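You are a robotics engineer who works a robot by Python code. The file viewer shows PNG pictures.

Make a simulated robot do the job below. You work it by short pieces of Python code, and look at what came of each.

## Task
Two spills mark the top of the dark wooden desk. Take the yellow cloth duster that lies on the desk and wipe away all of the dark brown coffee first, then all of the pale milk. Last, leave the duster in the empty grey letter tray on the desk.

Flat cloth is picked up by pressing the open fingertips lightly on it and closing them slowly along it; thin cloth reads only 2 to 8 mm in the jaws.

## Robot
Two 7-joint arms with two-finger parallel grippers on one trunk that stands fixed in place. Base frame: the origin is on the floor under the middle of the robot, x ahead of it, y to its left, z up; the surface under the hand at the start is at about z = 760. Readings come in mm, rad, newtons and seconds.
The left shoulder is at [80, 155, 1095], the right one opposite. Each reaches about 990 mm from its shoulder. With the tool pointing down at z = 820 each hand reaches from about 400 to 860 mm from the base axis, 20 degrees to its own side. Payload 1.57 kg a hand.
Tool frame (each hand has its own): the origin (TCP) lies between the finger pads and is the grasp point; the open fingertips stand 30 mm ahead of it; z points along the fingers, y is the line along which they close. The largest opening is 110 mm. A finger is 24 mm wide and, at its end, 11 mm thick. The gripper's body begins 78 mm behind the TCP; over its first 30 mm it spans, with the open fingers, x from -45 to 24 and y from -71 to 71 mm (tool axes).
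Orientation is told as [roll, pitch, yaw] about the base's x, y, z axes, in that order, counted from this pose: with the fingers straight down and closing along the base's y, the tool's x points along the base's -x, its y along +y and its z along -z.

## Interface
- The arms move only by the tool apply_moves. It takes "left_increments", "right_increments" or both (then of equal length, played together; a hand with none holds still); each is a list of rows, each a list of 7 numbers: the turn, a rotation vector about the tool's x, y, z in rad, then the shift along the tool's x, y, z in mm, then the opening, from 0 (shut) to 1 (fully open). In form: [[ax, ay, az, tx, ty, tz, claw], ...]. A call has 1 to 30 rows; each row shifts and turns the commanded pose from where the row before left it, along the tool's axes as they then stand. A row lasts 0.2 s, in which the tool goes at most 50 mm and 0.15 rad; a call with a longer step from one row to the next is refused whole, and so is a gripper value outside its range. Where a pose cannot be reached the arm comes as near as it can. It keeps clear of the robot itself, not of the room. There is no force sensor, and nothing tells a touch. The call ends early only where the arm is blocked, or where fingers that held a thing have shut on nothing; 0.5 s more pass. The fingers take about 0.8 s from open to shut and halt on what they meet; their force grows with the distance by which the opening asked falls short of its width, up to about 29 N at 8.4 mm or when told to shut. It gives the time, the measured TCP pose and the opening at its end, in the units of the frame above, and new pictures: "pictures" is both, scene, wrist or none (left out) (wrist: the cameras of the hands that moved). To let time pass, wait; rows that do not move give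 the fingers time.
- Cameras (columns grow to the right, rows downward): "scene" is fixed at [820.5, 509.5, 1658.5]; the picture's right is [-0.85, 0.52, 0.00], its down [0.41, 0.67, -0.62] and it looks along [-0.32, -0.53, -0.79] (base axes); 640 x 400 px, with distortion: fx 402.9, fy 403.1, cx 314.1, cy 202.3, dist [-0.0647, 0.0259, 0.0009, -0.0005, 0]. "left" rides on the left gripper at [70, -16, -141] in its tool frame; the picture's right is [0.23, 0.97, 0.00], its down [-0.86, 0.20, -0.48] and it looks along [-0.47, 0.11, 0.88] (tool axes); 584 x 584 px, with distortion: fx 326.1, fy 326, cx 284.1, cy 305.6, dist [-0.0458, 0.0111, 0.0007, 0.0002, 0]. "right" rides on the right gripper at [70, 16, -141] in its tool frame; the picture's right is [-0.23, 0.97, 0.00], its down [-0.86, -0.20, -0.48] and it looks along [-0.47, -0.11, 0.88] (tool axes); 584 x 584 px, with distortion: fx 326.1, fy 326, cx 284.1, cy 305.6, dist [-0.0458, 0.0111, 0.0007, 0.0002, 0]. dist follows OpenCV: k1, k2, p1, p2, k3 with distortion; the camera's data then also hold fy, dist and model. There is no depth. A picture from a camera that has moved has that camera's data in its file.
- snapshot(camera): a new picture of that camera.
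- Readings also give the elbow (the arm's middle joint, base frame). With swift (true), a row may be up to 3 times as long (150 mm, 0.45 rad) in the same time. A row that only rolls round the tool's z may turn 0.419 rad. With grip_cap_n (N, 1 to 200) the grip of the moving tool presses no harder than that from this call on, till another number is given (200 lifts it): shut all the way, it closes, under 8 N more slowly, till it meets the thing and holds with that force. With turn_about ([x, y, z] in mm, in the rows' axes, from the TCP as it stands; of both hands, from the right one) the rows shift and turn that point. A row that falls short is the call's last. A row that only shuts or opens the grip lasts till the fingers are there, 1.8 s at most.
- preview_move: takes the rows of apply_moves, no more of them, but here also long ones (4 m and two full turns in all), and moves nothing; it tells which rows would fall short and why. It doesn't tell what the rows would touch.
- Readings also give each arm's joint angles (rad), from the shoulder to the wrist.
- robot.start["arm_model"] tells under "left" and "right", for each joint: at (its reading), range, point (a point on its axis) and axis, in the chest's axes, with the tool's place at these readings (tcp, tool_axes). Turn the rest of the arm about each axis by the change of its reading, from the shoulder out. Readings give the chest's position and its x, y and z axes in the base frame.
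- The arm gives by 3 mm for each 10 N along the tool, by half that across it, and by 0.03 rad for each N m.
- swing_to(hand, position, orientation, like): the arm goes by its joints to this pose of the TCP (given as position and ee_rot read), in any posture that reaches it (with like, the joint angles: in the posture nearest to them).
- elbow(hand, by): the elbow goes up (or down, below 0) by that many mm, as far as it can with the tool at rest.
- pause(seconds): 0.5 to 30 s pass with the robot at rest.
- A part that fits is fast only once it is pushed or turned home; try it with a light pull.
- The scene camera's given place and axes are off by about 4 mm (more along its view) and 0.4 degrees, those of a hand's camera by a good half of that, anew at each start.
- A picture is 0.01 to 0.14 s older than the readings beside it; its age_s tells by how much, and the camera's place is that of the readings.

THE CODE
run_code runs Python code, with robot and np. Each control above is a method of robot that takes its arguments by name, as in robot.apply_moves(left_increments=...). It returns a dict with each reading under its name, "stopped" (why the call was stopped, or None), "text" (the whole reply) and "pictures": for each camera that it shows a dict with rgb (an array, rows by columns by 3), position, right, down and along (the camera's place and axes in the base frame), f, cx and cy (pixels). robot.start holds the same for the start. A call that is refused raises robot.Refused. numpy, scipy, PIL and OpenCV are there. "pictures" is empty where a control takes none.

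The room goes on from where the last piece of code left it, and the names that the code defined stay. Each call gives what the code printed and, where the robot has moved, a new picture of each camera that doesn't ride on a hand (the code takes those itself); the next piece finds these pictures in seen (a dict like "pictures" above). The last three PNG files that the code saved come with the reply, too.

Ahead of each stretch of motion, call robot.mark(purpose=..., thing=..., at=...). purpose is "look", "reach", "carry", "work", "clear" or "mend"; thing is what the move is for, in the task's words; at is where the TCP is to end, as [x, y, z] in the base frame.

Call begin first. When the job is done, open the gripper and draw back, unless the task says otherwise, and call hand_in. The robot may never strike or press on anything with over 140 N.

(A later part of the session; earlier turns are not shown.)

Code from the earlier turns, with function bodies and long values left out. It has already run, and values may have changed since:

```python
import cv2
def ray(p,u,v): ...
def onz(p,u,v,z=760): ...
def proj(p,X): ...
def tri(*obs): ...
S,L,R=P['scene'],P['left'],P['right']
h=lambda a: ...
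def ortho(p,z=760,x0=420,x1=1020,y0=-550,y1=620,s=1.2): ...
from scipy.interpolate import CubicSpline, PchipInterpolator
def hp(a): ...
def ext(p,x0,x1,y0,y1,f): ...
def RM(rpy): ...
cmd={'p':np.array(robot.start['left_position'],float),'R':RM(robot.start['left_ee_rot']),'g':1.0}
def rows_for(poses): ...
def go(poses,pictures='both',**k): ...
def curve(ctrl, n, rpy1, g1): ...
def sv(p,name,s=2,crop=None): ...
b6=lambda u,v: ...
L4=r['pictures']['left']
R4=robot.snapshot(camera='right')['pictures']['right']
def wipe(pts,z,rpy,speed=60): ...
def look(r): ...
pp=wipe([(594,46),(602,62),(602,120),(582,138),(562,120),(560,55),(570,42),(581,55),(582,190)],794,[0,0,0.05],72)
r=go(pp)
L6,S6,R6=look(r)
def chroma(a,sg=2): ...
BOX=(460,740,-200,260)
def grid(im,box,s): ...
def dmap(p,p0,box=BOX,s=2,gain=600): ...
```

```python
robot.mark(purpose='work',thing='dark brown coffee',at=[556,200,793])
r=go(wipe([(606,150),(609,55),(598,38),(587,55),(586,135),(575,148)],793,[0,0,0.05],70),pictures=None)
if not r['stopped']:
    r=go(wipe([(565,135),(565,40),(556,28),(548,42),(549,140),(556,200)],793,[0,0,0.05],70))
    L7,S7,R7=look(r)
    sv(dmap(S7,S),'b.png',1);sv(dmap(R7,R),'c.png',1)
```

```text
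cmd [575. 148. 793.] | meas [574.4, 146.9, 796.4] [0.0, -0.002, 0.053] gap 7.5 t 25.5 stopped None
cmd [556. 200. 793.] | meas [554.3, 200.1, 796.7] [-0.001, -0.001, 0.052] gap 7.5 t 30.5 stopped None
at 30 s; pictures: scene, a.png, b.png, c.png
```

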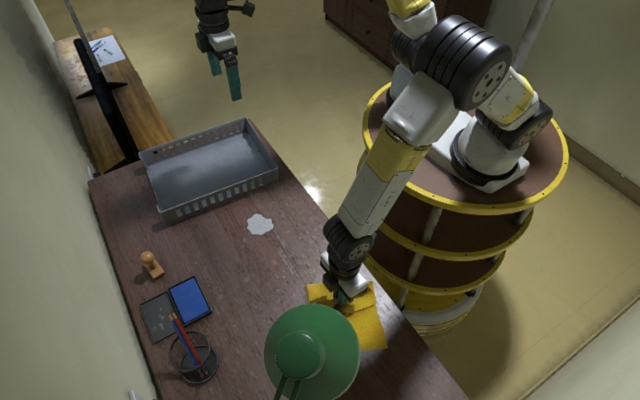

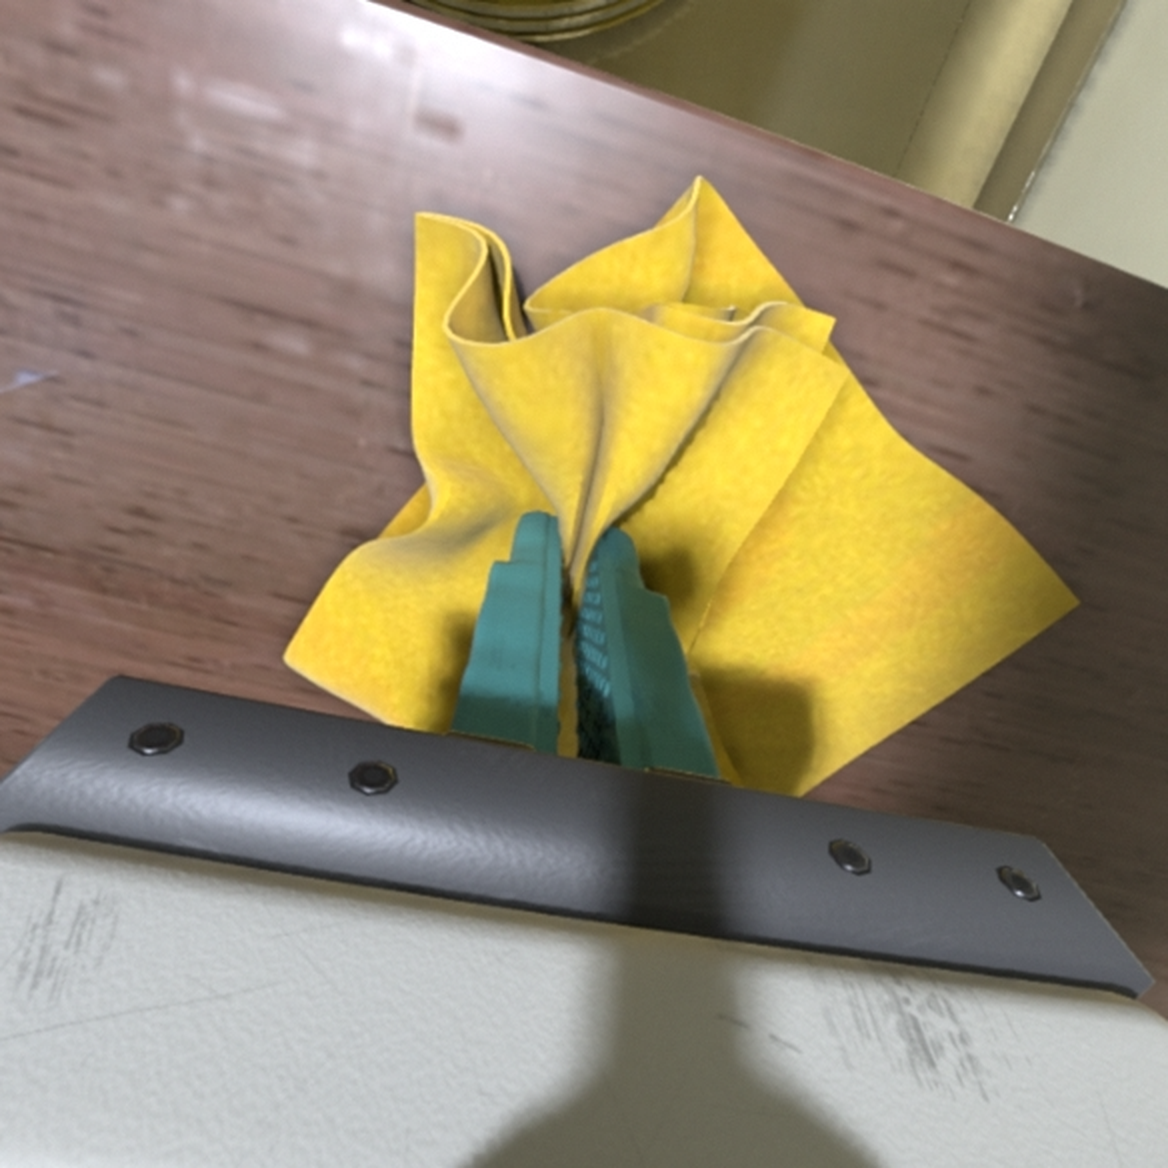

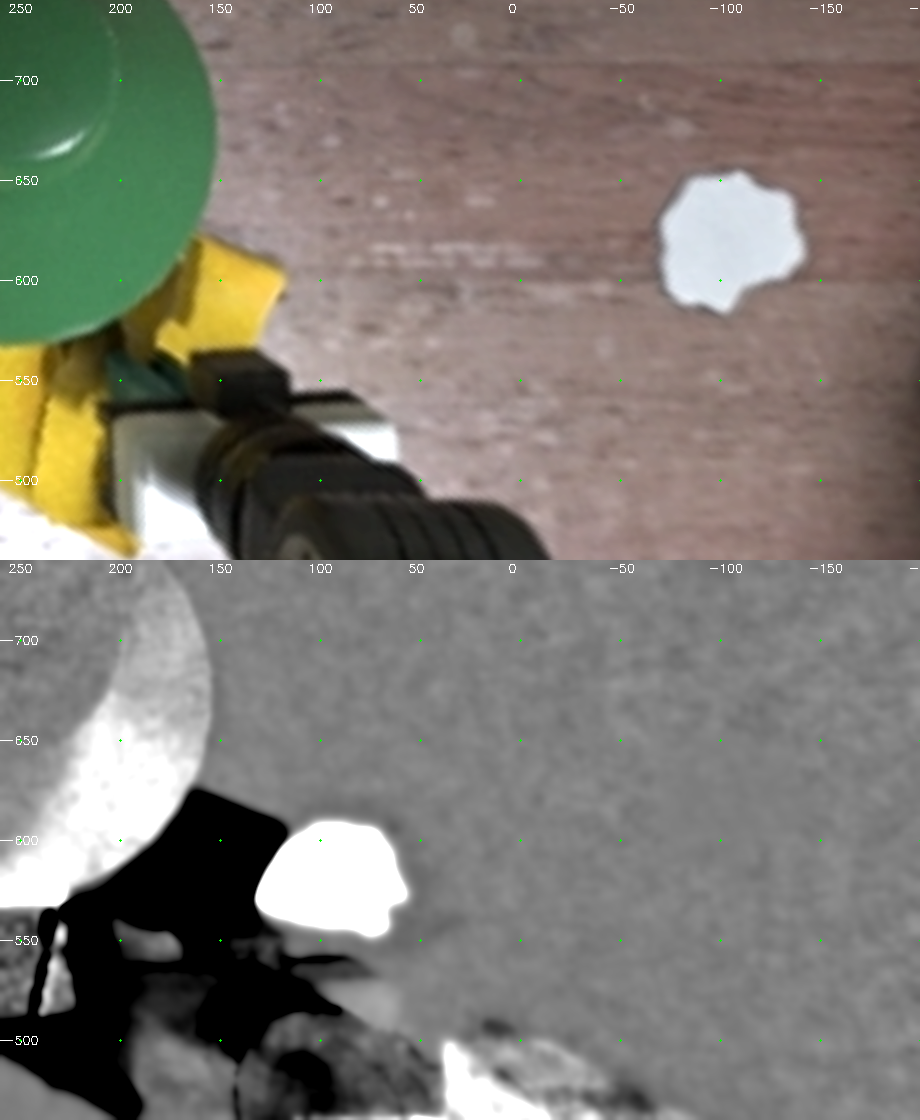

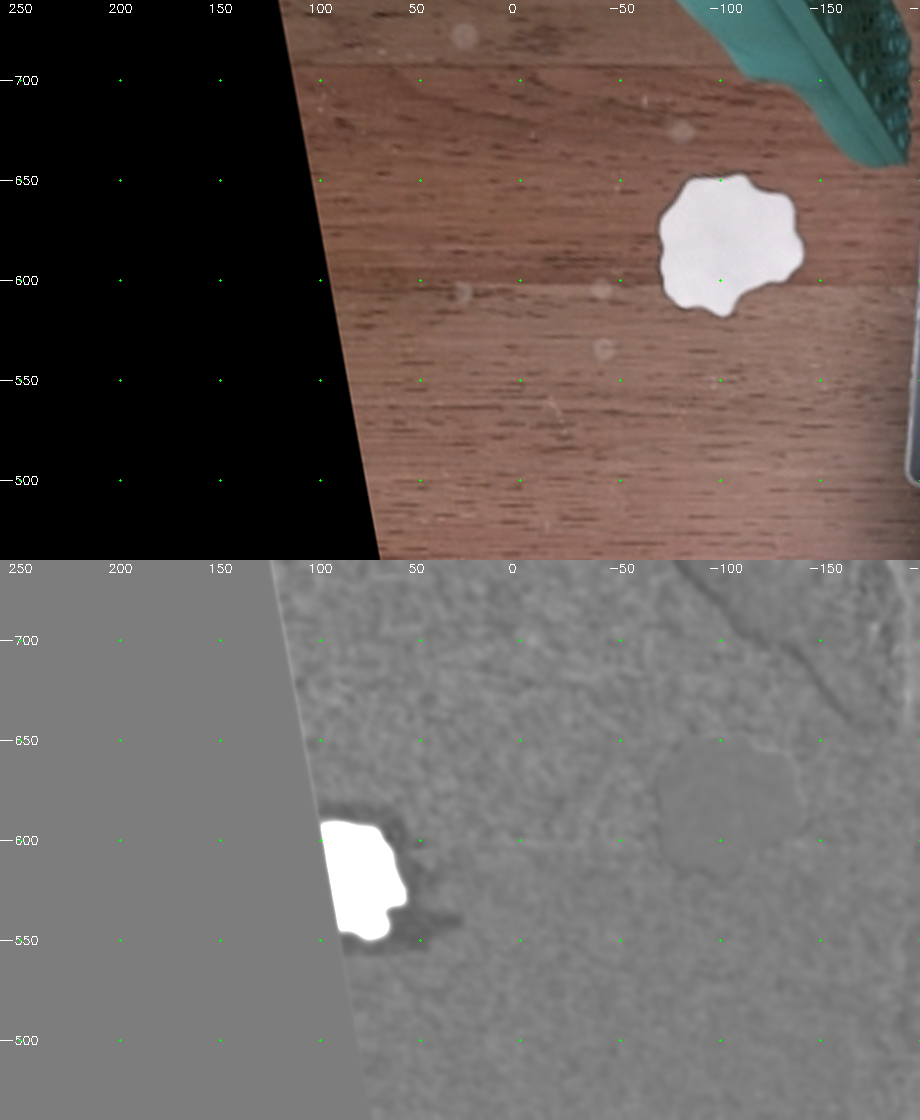

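```python
def avg(cam,n=8):
    ps=[robot.snapshot(camera=cam) for _ in range(n)]
    q=dict(ps[-1]['pictures'][cam]);A=np.array([p['pictures'][cam]['rgb'] for p in ps],np.float32)
    q['rgb']=A.mean(0);print(cam,'noise',A.std(0).mean(),'clock',ps[-1].get('clock'));return q
R7a=avg('right');L7a=avg('left');S7a=avg('scene')
def lvl(p,p0,box,ref=(540,620,-40,10)):
    f=lambda q,b:np.log(ortho(q,760,*b,2).astype(float).mean((0,1)))
    return ((f(p,box)-f(p0,box))-(f(p,ref)-f(p0,ref))).round(3)
for b in [(550,564,48,62),(612,617,75,95),(585,605,56,62)]:
    print(b,lvl(R4,R,b),lvl(R6,R,b),lvl(R7a,R,b))
print('full',lvl(R,R7a,(570,600,72,88)),lvl(R4,R7a,(570,600,72,88)),lvl(R6,R7a,(570,600,72,88)))
sv(dmap(R7a,R,gain=1500),'a.png',1);sv(dmap(R7a,R6,gain=800),'b.png',1)
c=chroma(L7a['rgb'],1.5);sv(np.clip(128+(c+0.14)*800,0,255).astype(np.uint8),'c.png',3,(0,30,330,380))
```

```text
right noise 3.4182334 clock None
left noise 6.8011594 clock None
scene noise 0.7016497 clock None
(550, 564, 48, 62) [-0.01  -0.017 -0.015] [-0.078 -0.119 -0.187] [-0.038 -0.058 -0.091]
(612, 617, 75, 95) [-0.011 -0.012 -0.02 ] [-0.074 -0.108 -0.187] [-0.027 -0.04  -0.074]
(585, 605, 56, 62) [-0.016 -0.024 -0.021] [-0.076 -0.12  -0.181] [-0.03  -0.048 -0.071]
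full [-0.773 -1.482 -2.995] [-0.621 -1.033 -2.099] [-0.046 -0.067 -0.112]
at 30 s; pictures: a.png, b.png, c.png
```

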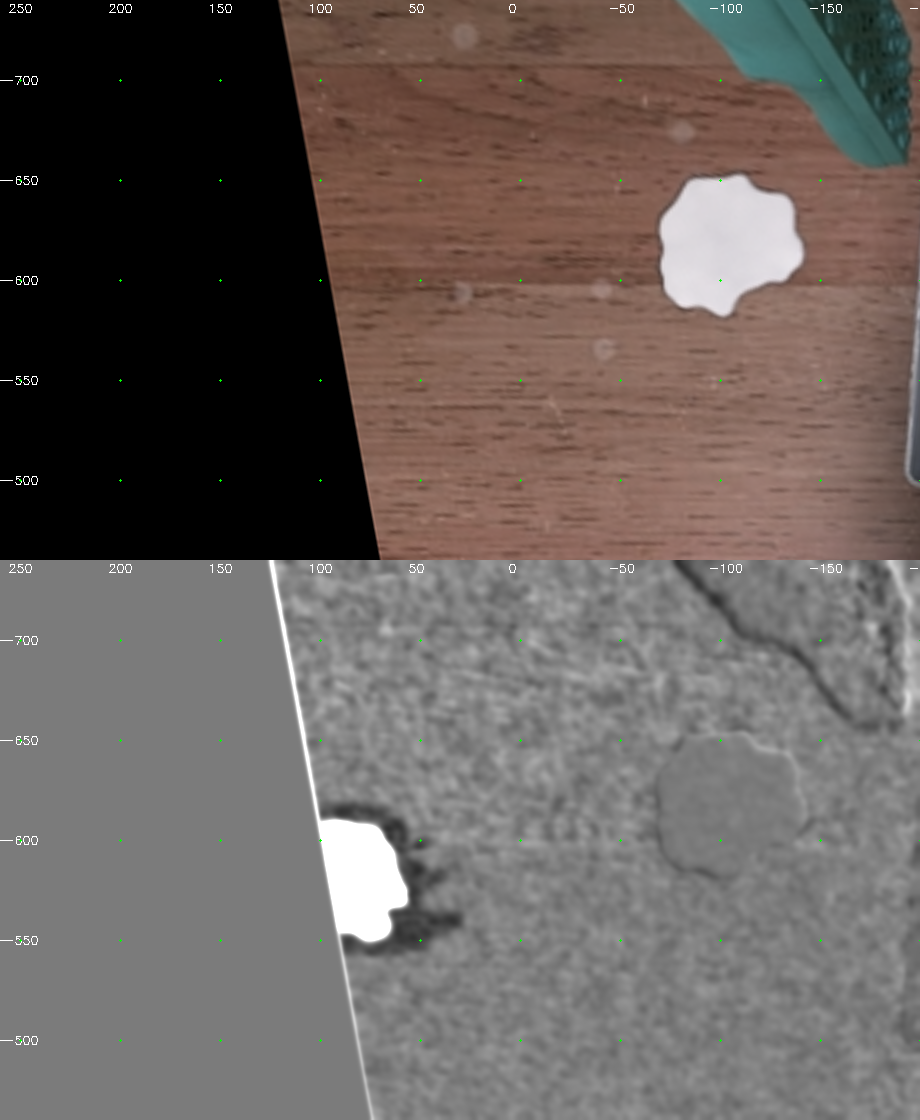

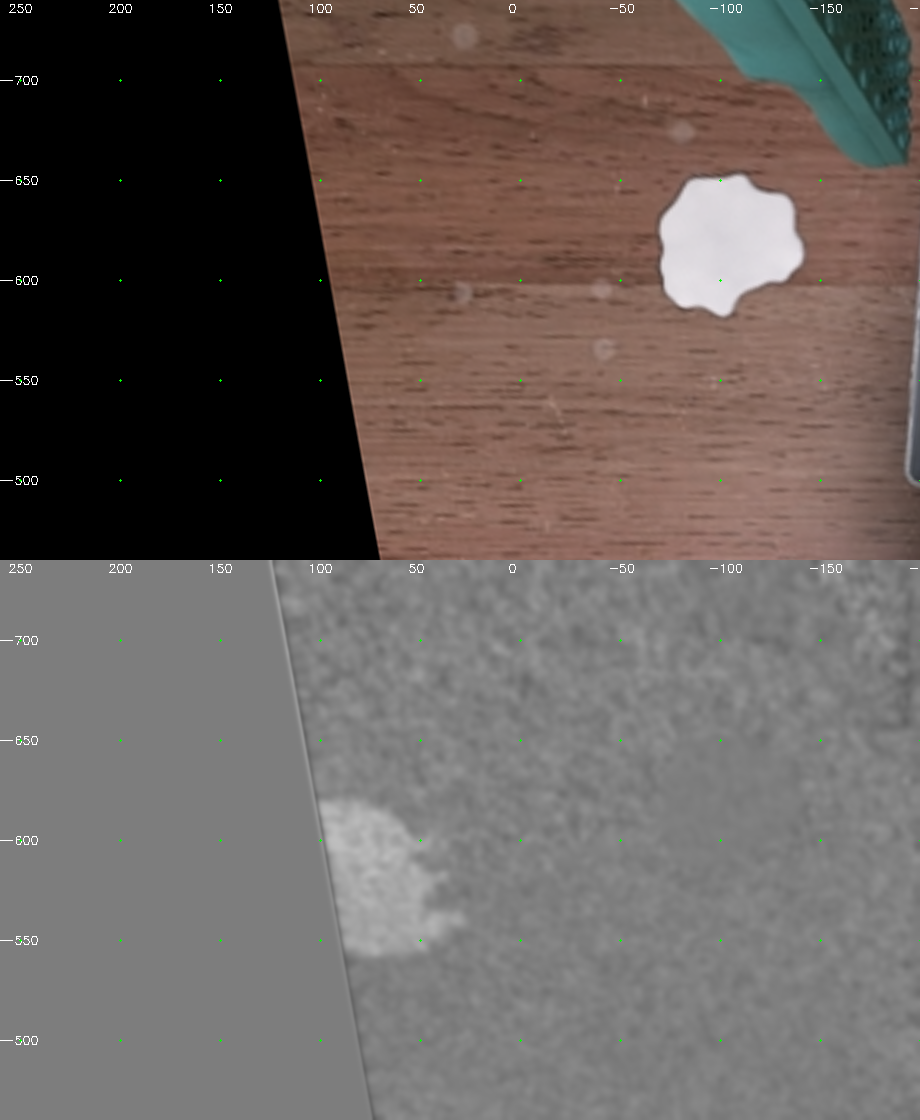

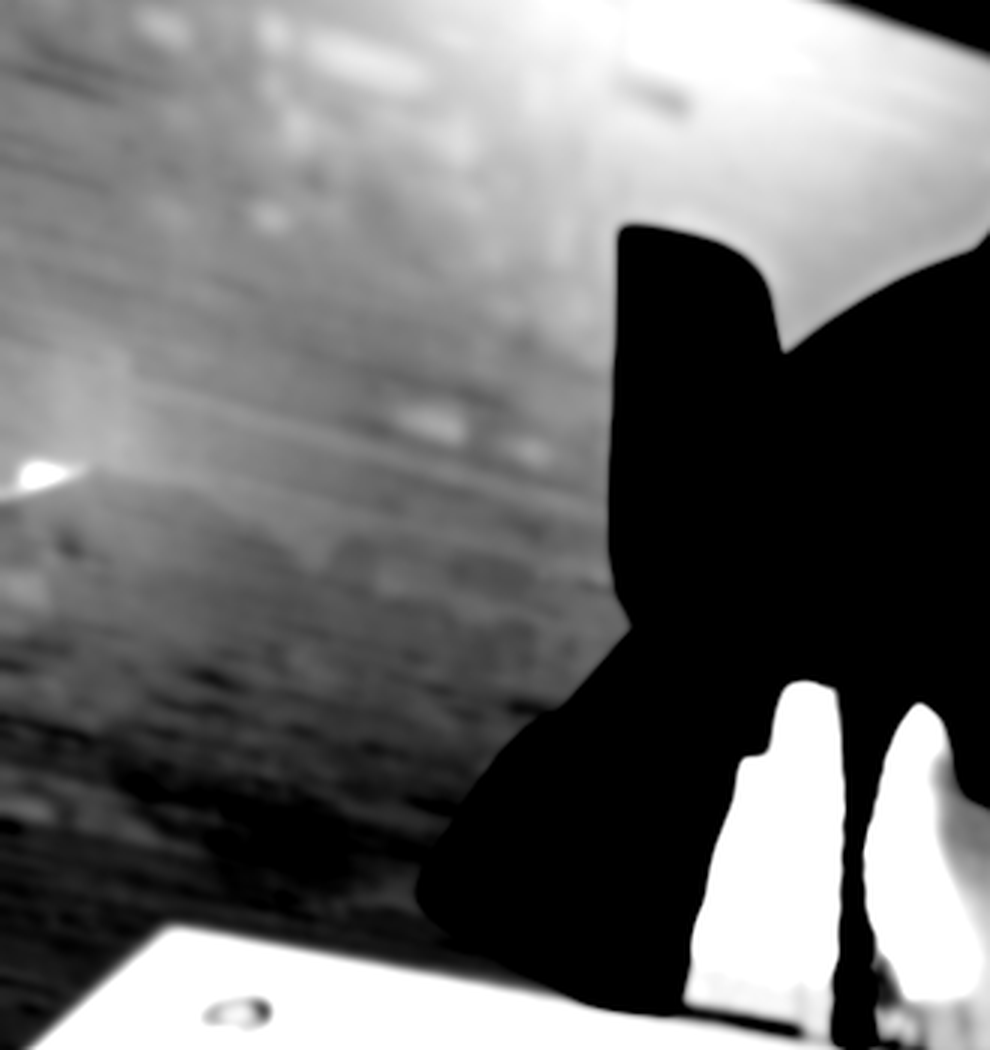

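```python
r=robot.pause(seconds=4);print(r['clock'])
R8a=avg('right');L8a=avg('left')
for b in [(550,564,48,62),(612,617,75,95),(585,605,56,62)]:
    print(b,lvl(R7a,R,b),lvl(R8a,R,b))
print(lvl(R7a,R8a,(570,600,72,88)))
sv(dmap(R8a,R,gain=1500),'a.png',1);sv(dmap(R8a,R7a,gain=2000),'b.png',1)
c=chroma(L7a['rgb'],1.5)-chroma(L8a['rgb'],1.5);sv(np.clip(128+(c-np.median(c))*2500,0,255).astype(np.uint8),'c.png',2)
```

```text
34.5
right noise 3.6897938 clock None
left noise 3.0958292 clock None
(550, 564, 48, 62) [-0.038 -0.058 -0.091] [-0.029 -0.04  -0.062]
(612, 617, 75, 95) [-0.027 -0.04  -0.074] [-0.017 -0.025 -0.044]
(585, 605, 56, 62) [-0.03  -0.048 -0.071] [-0.02  -0.032 -0.044]
[-0.013 -0.019 -0.029]
at 34 s; pictures: scene, a.png, b.png, c.png
```

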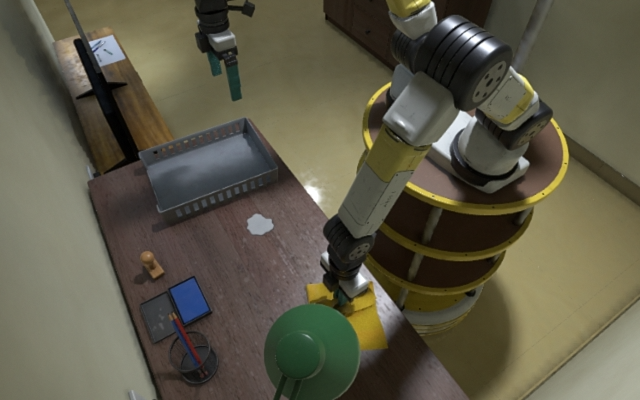

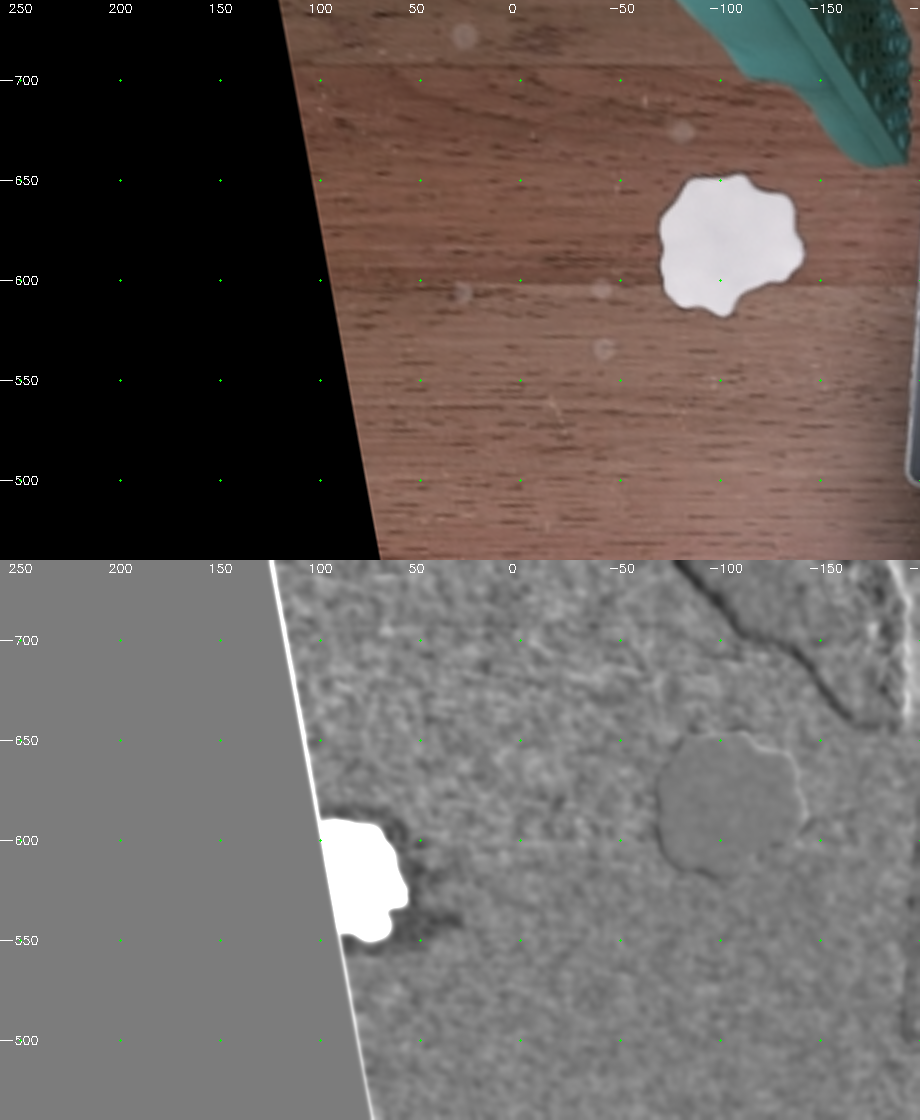

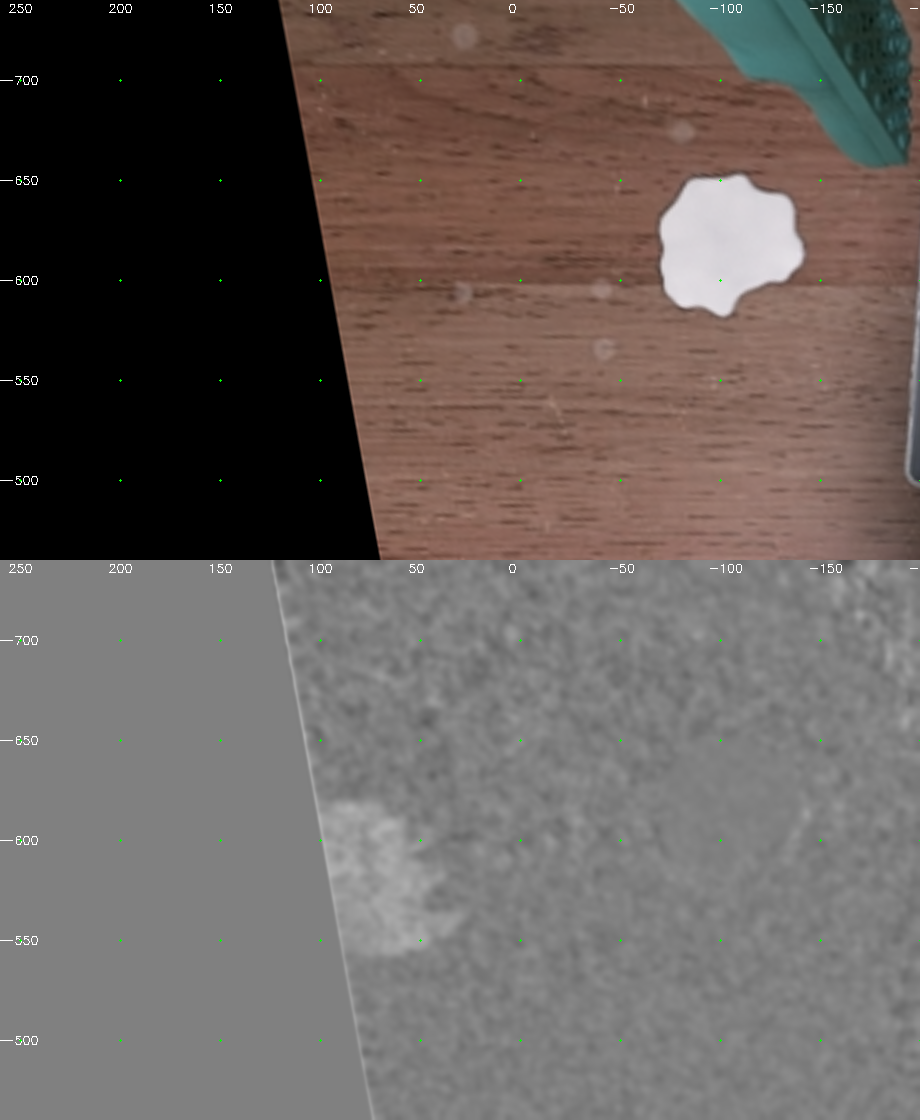

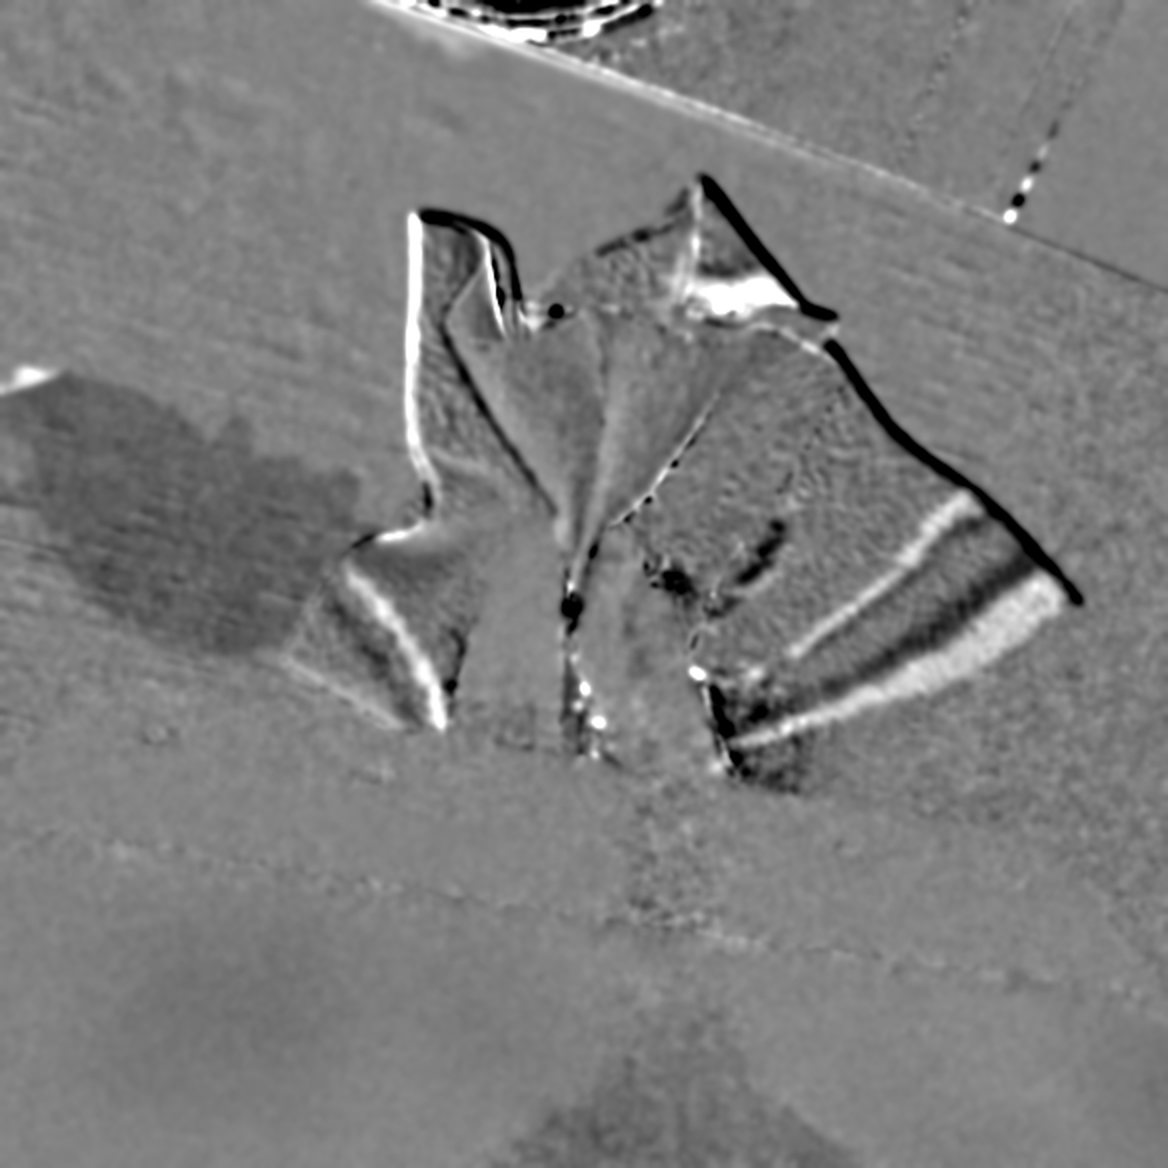

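```python
p1=wipe([(578,135),(592,60),(614,-10)],794.5,[0,0,0.05],110)
pv=robot.preview_move(left_increments=rows_for([((614,-10,794),[0,0,0.05],0),((640,-138,794),[0,0,0.05],0),((596,-138,794),[0,0,0.05],0)]))['text'];print(pv)
assert 'every row' in pv
robot.mark(purpose='carry',thing='yellow cloth duster',at=[614,-10,794.5])
r=go(p1,pictures=None)
assert not r['stopped']
robot.mark(purpose='work',thing='pale milk',at=[618,-134,793.5])
r=go(wipe([(618,-60),(618,-134)],793.5,[0,0,0.05],50))
L9,S9,R9=look(r)
sv(dmap(S9,S),'b.png',1)
```

```text
every row is in reach
cmd [614.  -10.  794.5] | meas [612.0, -10.4, 796.7] [0.006, 0.002, 0.053] gap 7.4 t 37.0 stopped None
cmd [ 618.  -134.   793.5] | meas [616.7, -132.8, 796.1] [0.007, 0.0, 0.051] gap 7.4 t 40.3 stopped None
at 40 s; pictures: scene, a.png, c.png, b.png
```

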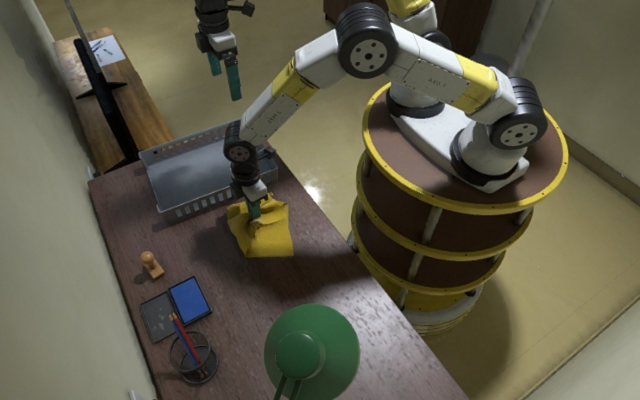

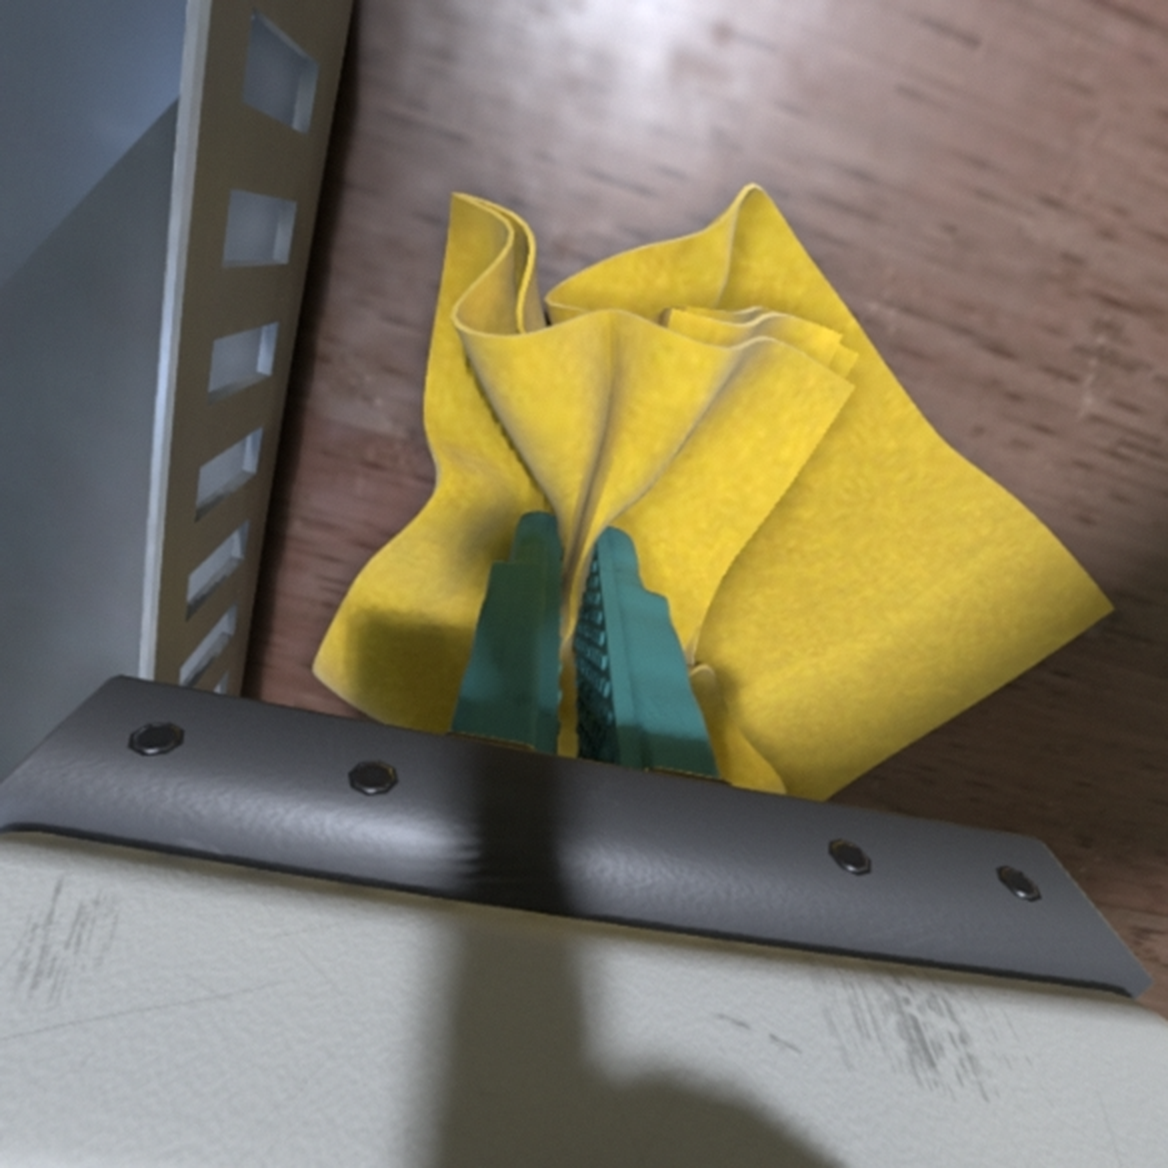

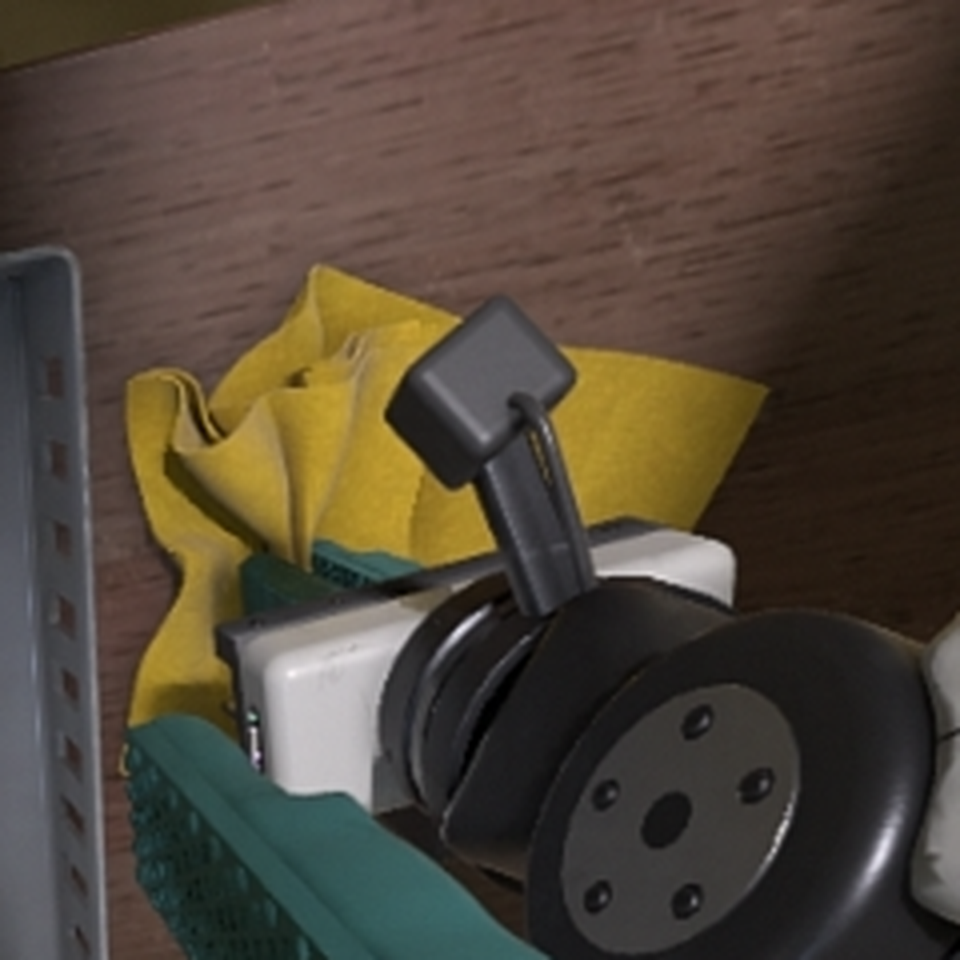

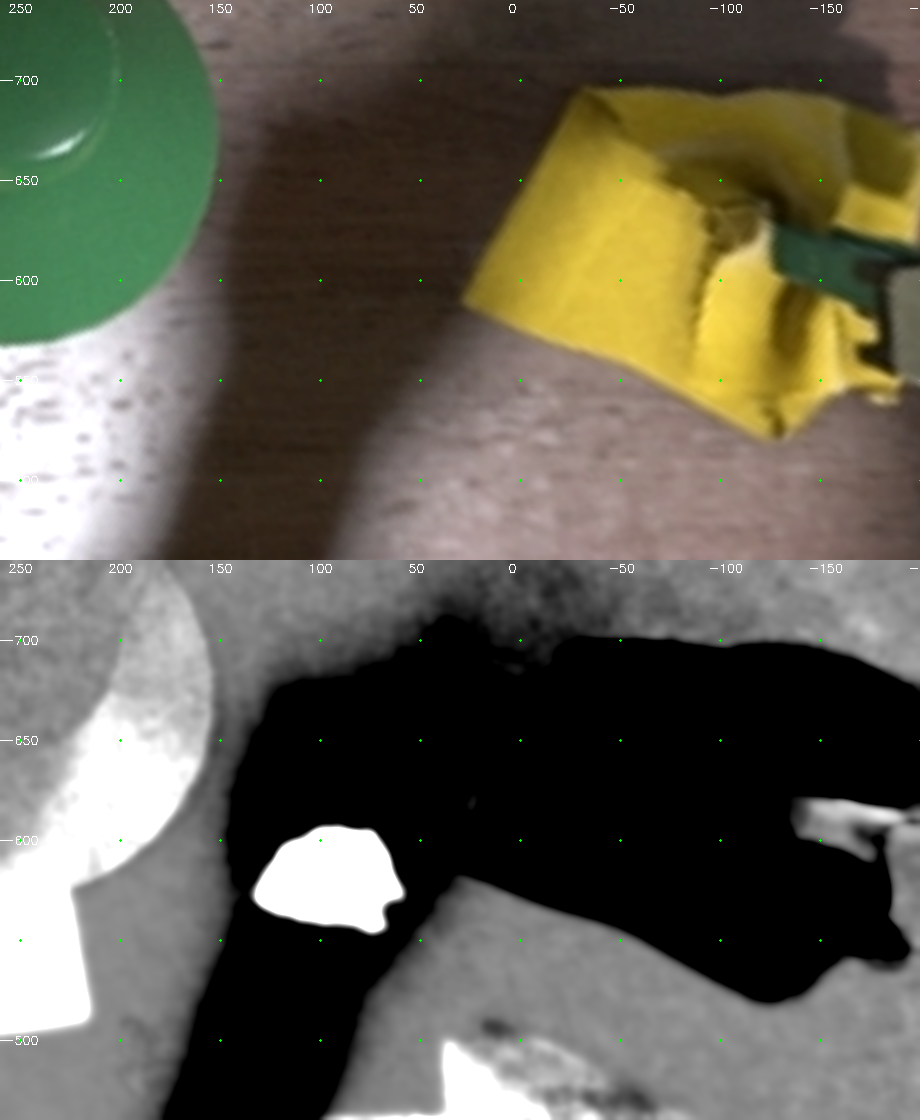

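```python
robot.mark(purpose='work',thing='pale milk',at=[618,10,793.5])
pp=wipe([(630,-144),(642,-130),(641,-82),(618,-66),(596,-82),(595,-132),(606,-145),(617,-132),(618,10)],793.5,[0,0,0.05],68)
print(len(pp))
r=go(pp)
L10,S10,R10=look(r)
```

```text
29
cmd [618.   10.  793.5] | meas [616.5, 9.7, 796.8] [0.0, -0.001, 0.051] gap 7.5 t 46.5 stopped None
at 46 s; pictures: scene, a.png, b.png, c.png
```

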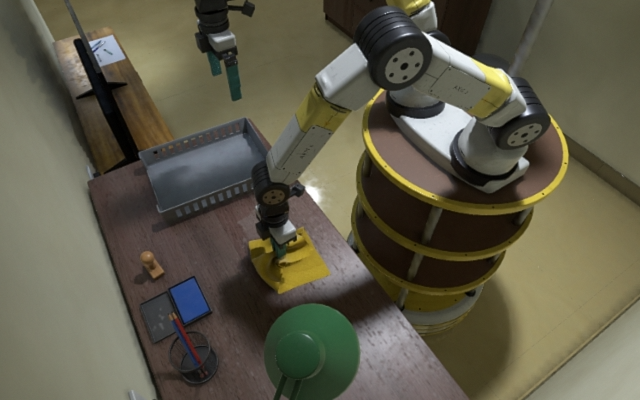

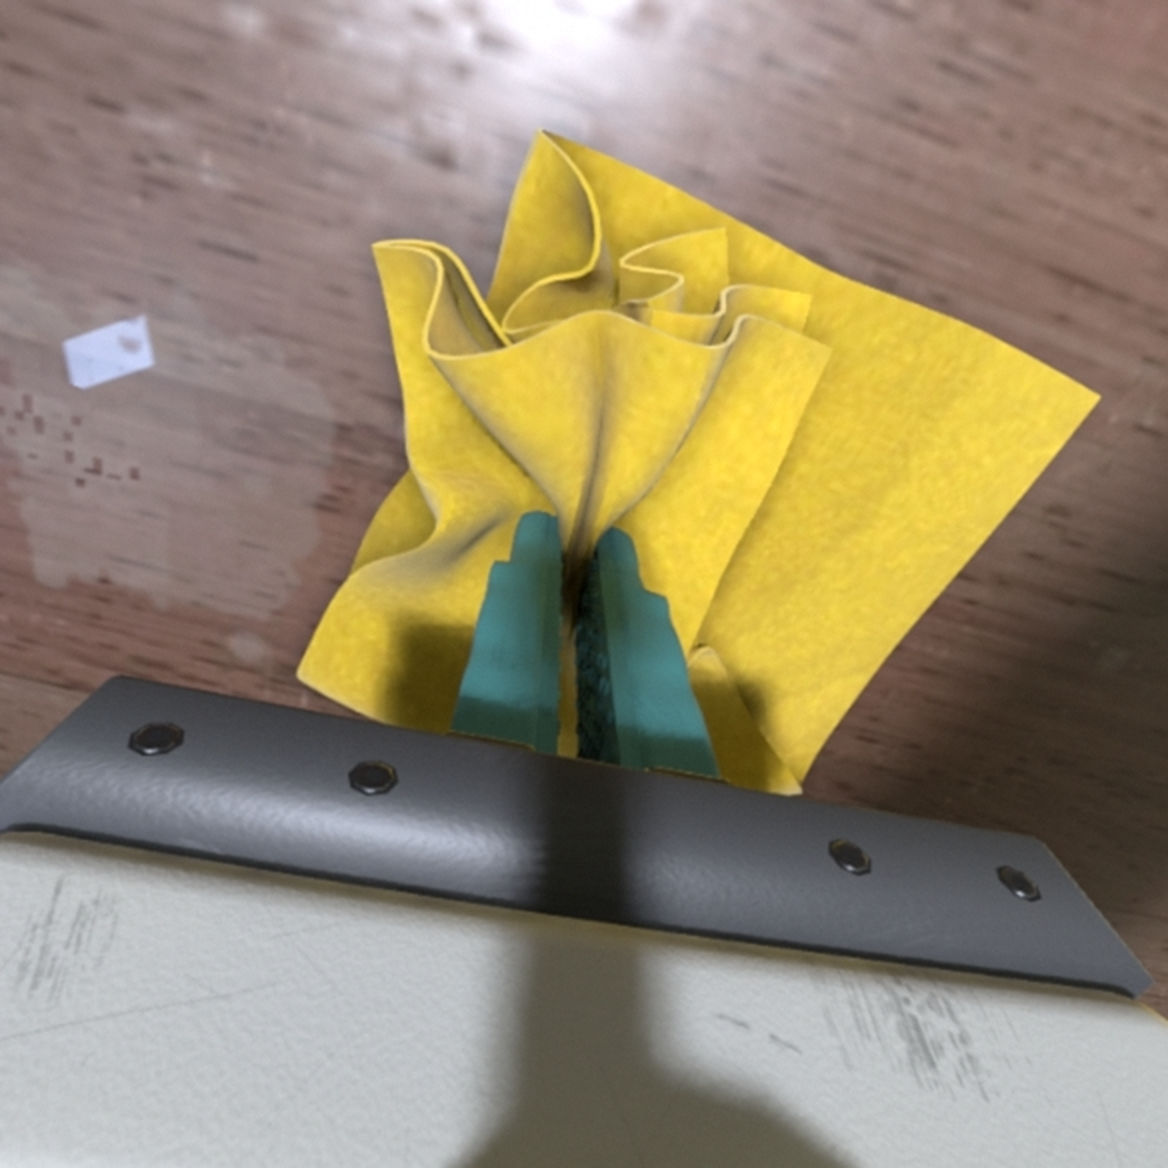

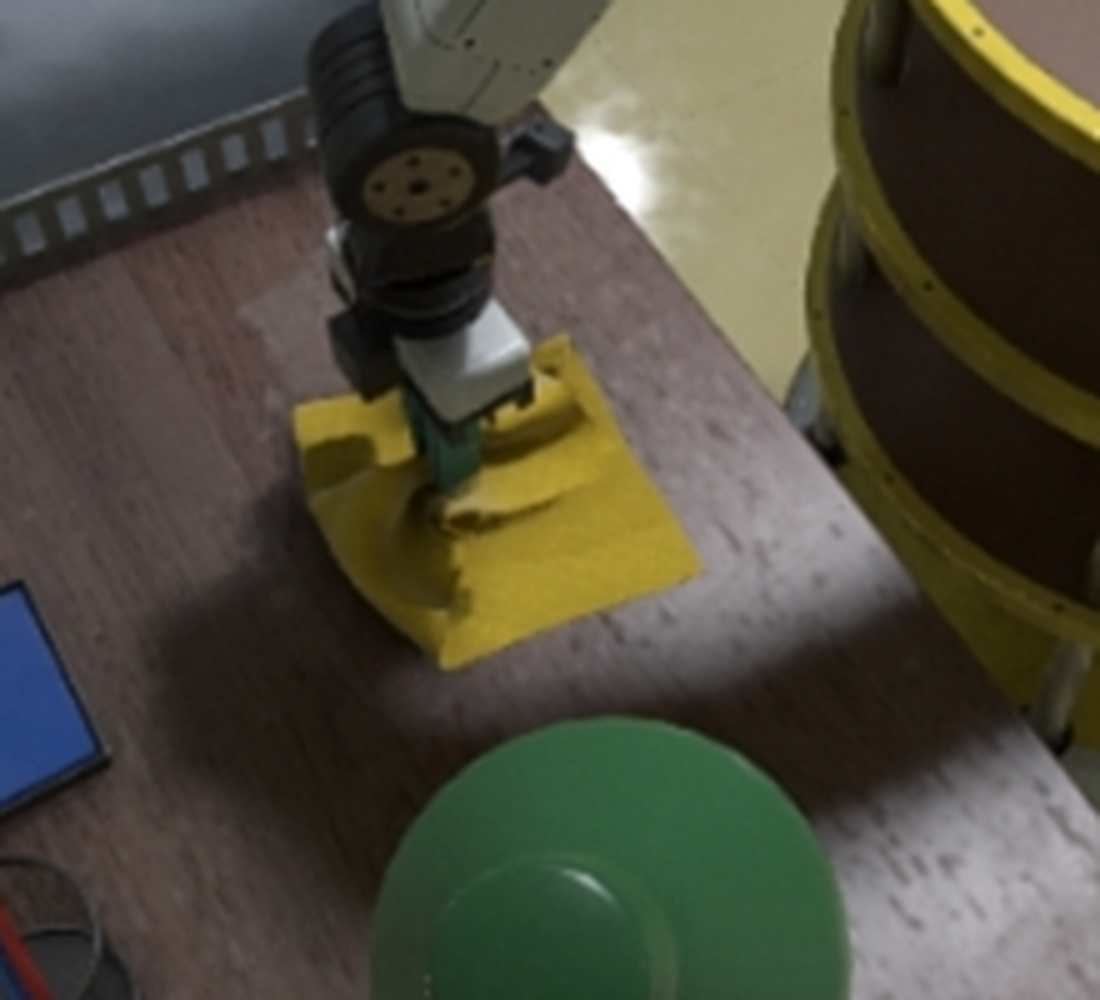

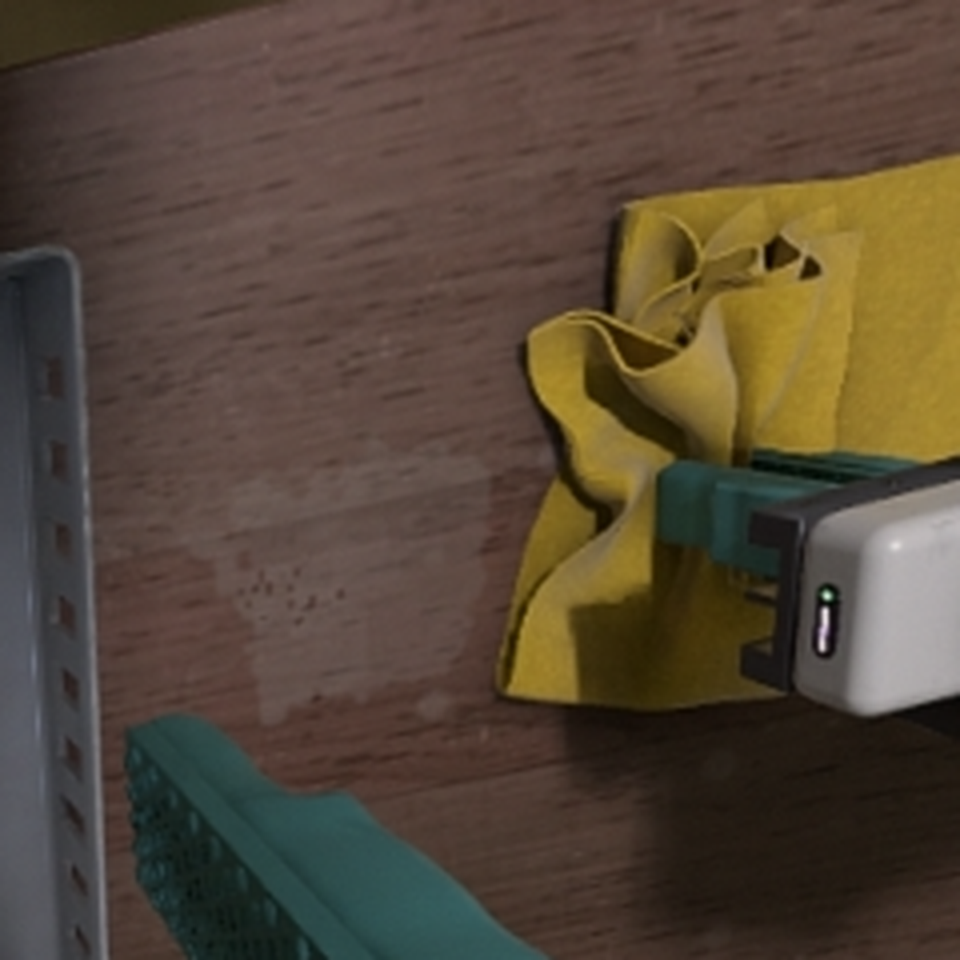

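```python
R10a=avg('right');L10a=avg('left')
B2=(540,710,-210,-20)
sv(dmap(R10a,R8a,B2,4,800),'a.png',1)
sv(grid(ortho(L10a,760,*B2,5).astype(np.uint8),B2,5),'b.png',1)
```

```text
right noise 3.650883 clock None
left noise 5.337722 clock None
code12:4: RuntimeWarning: invalid value encountered in log
  return np.log(a[...,2]/(0.5*(a[...,0]+a[...,1])))
code12:17: RuntimeWarning: invalid value encountered in cast
  g=np.clip(128+d*gain,0,255).astype(np.uint8)
at 46 s; pictures: a.png, b.png
```

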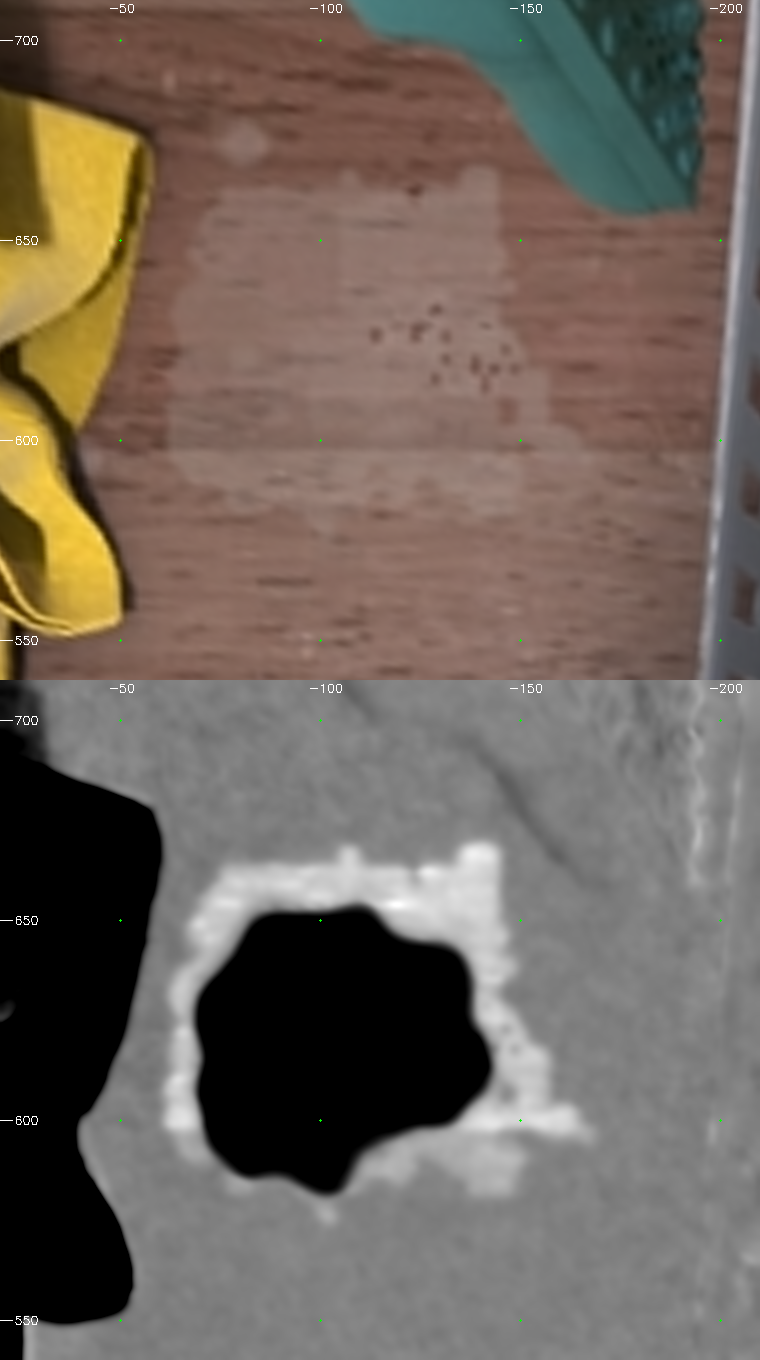

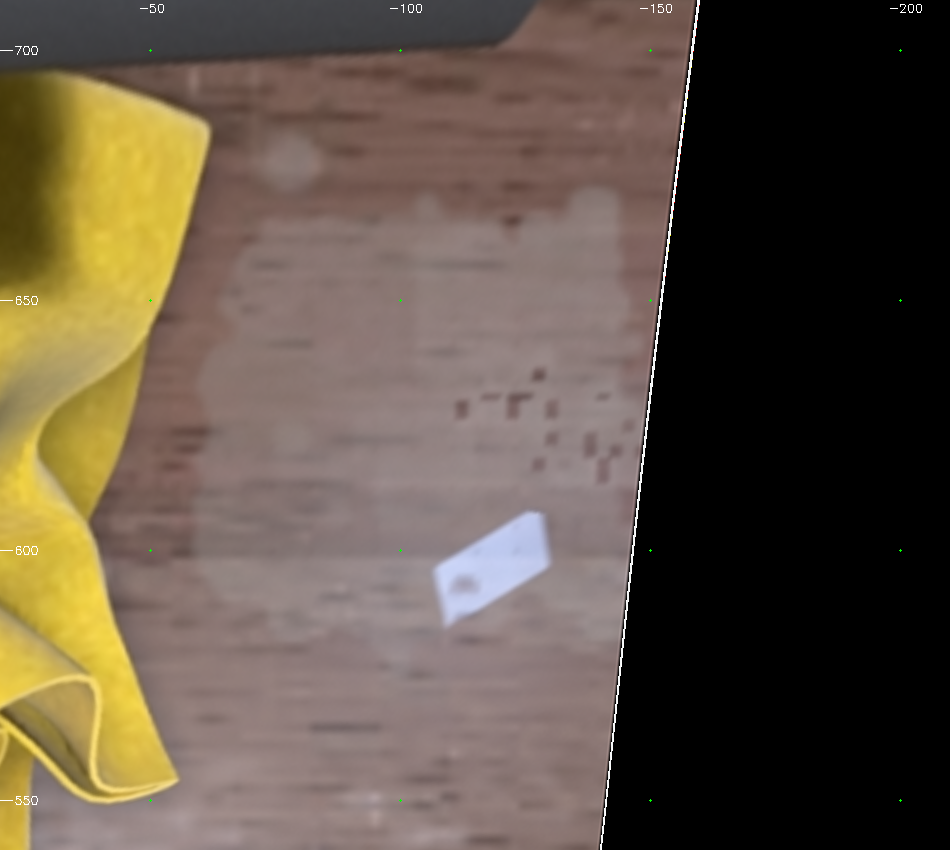

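```python
robot.mark(purpose='work',thing='pale milk',at=[616,5,793.5])
pp=wipe([(646,-65),(654,-128),(640,-150),(618,-154),(610,-135),(612,-80),(616,5)],793.5,[0,0,0.05],64)
print(len(pp))
r=go(pp)
R11a=avg('right');L11a=avg('left')
sv(dmap(R11a,R10a,B2,4,800),'a.png',1)
sv(grid(ortho(L11a,760,*B2,5).astype(np.uint8),B2,5),'b.png',1)
sv(r['pictures']['left'],'c.png')
```

```text
29
cmd [616.    5.  793.5] | meas [614.5, 2.3, 796.6] [-0.001, 0.001, 0.051] gap 7.5 t 52.7 stopped None
right noise 3.118786 clock None
left noise 5.423441 clock None
at 53 s; pictures: scene, a.png, b.png, c.png
```

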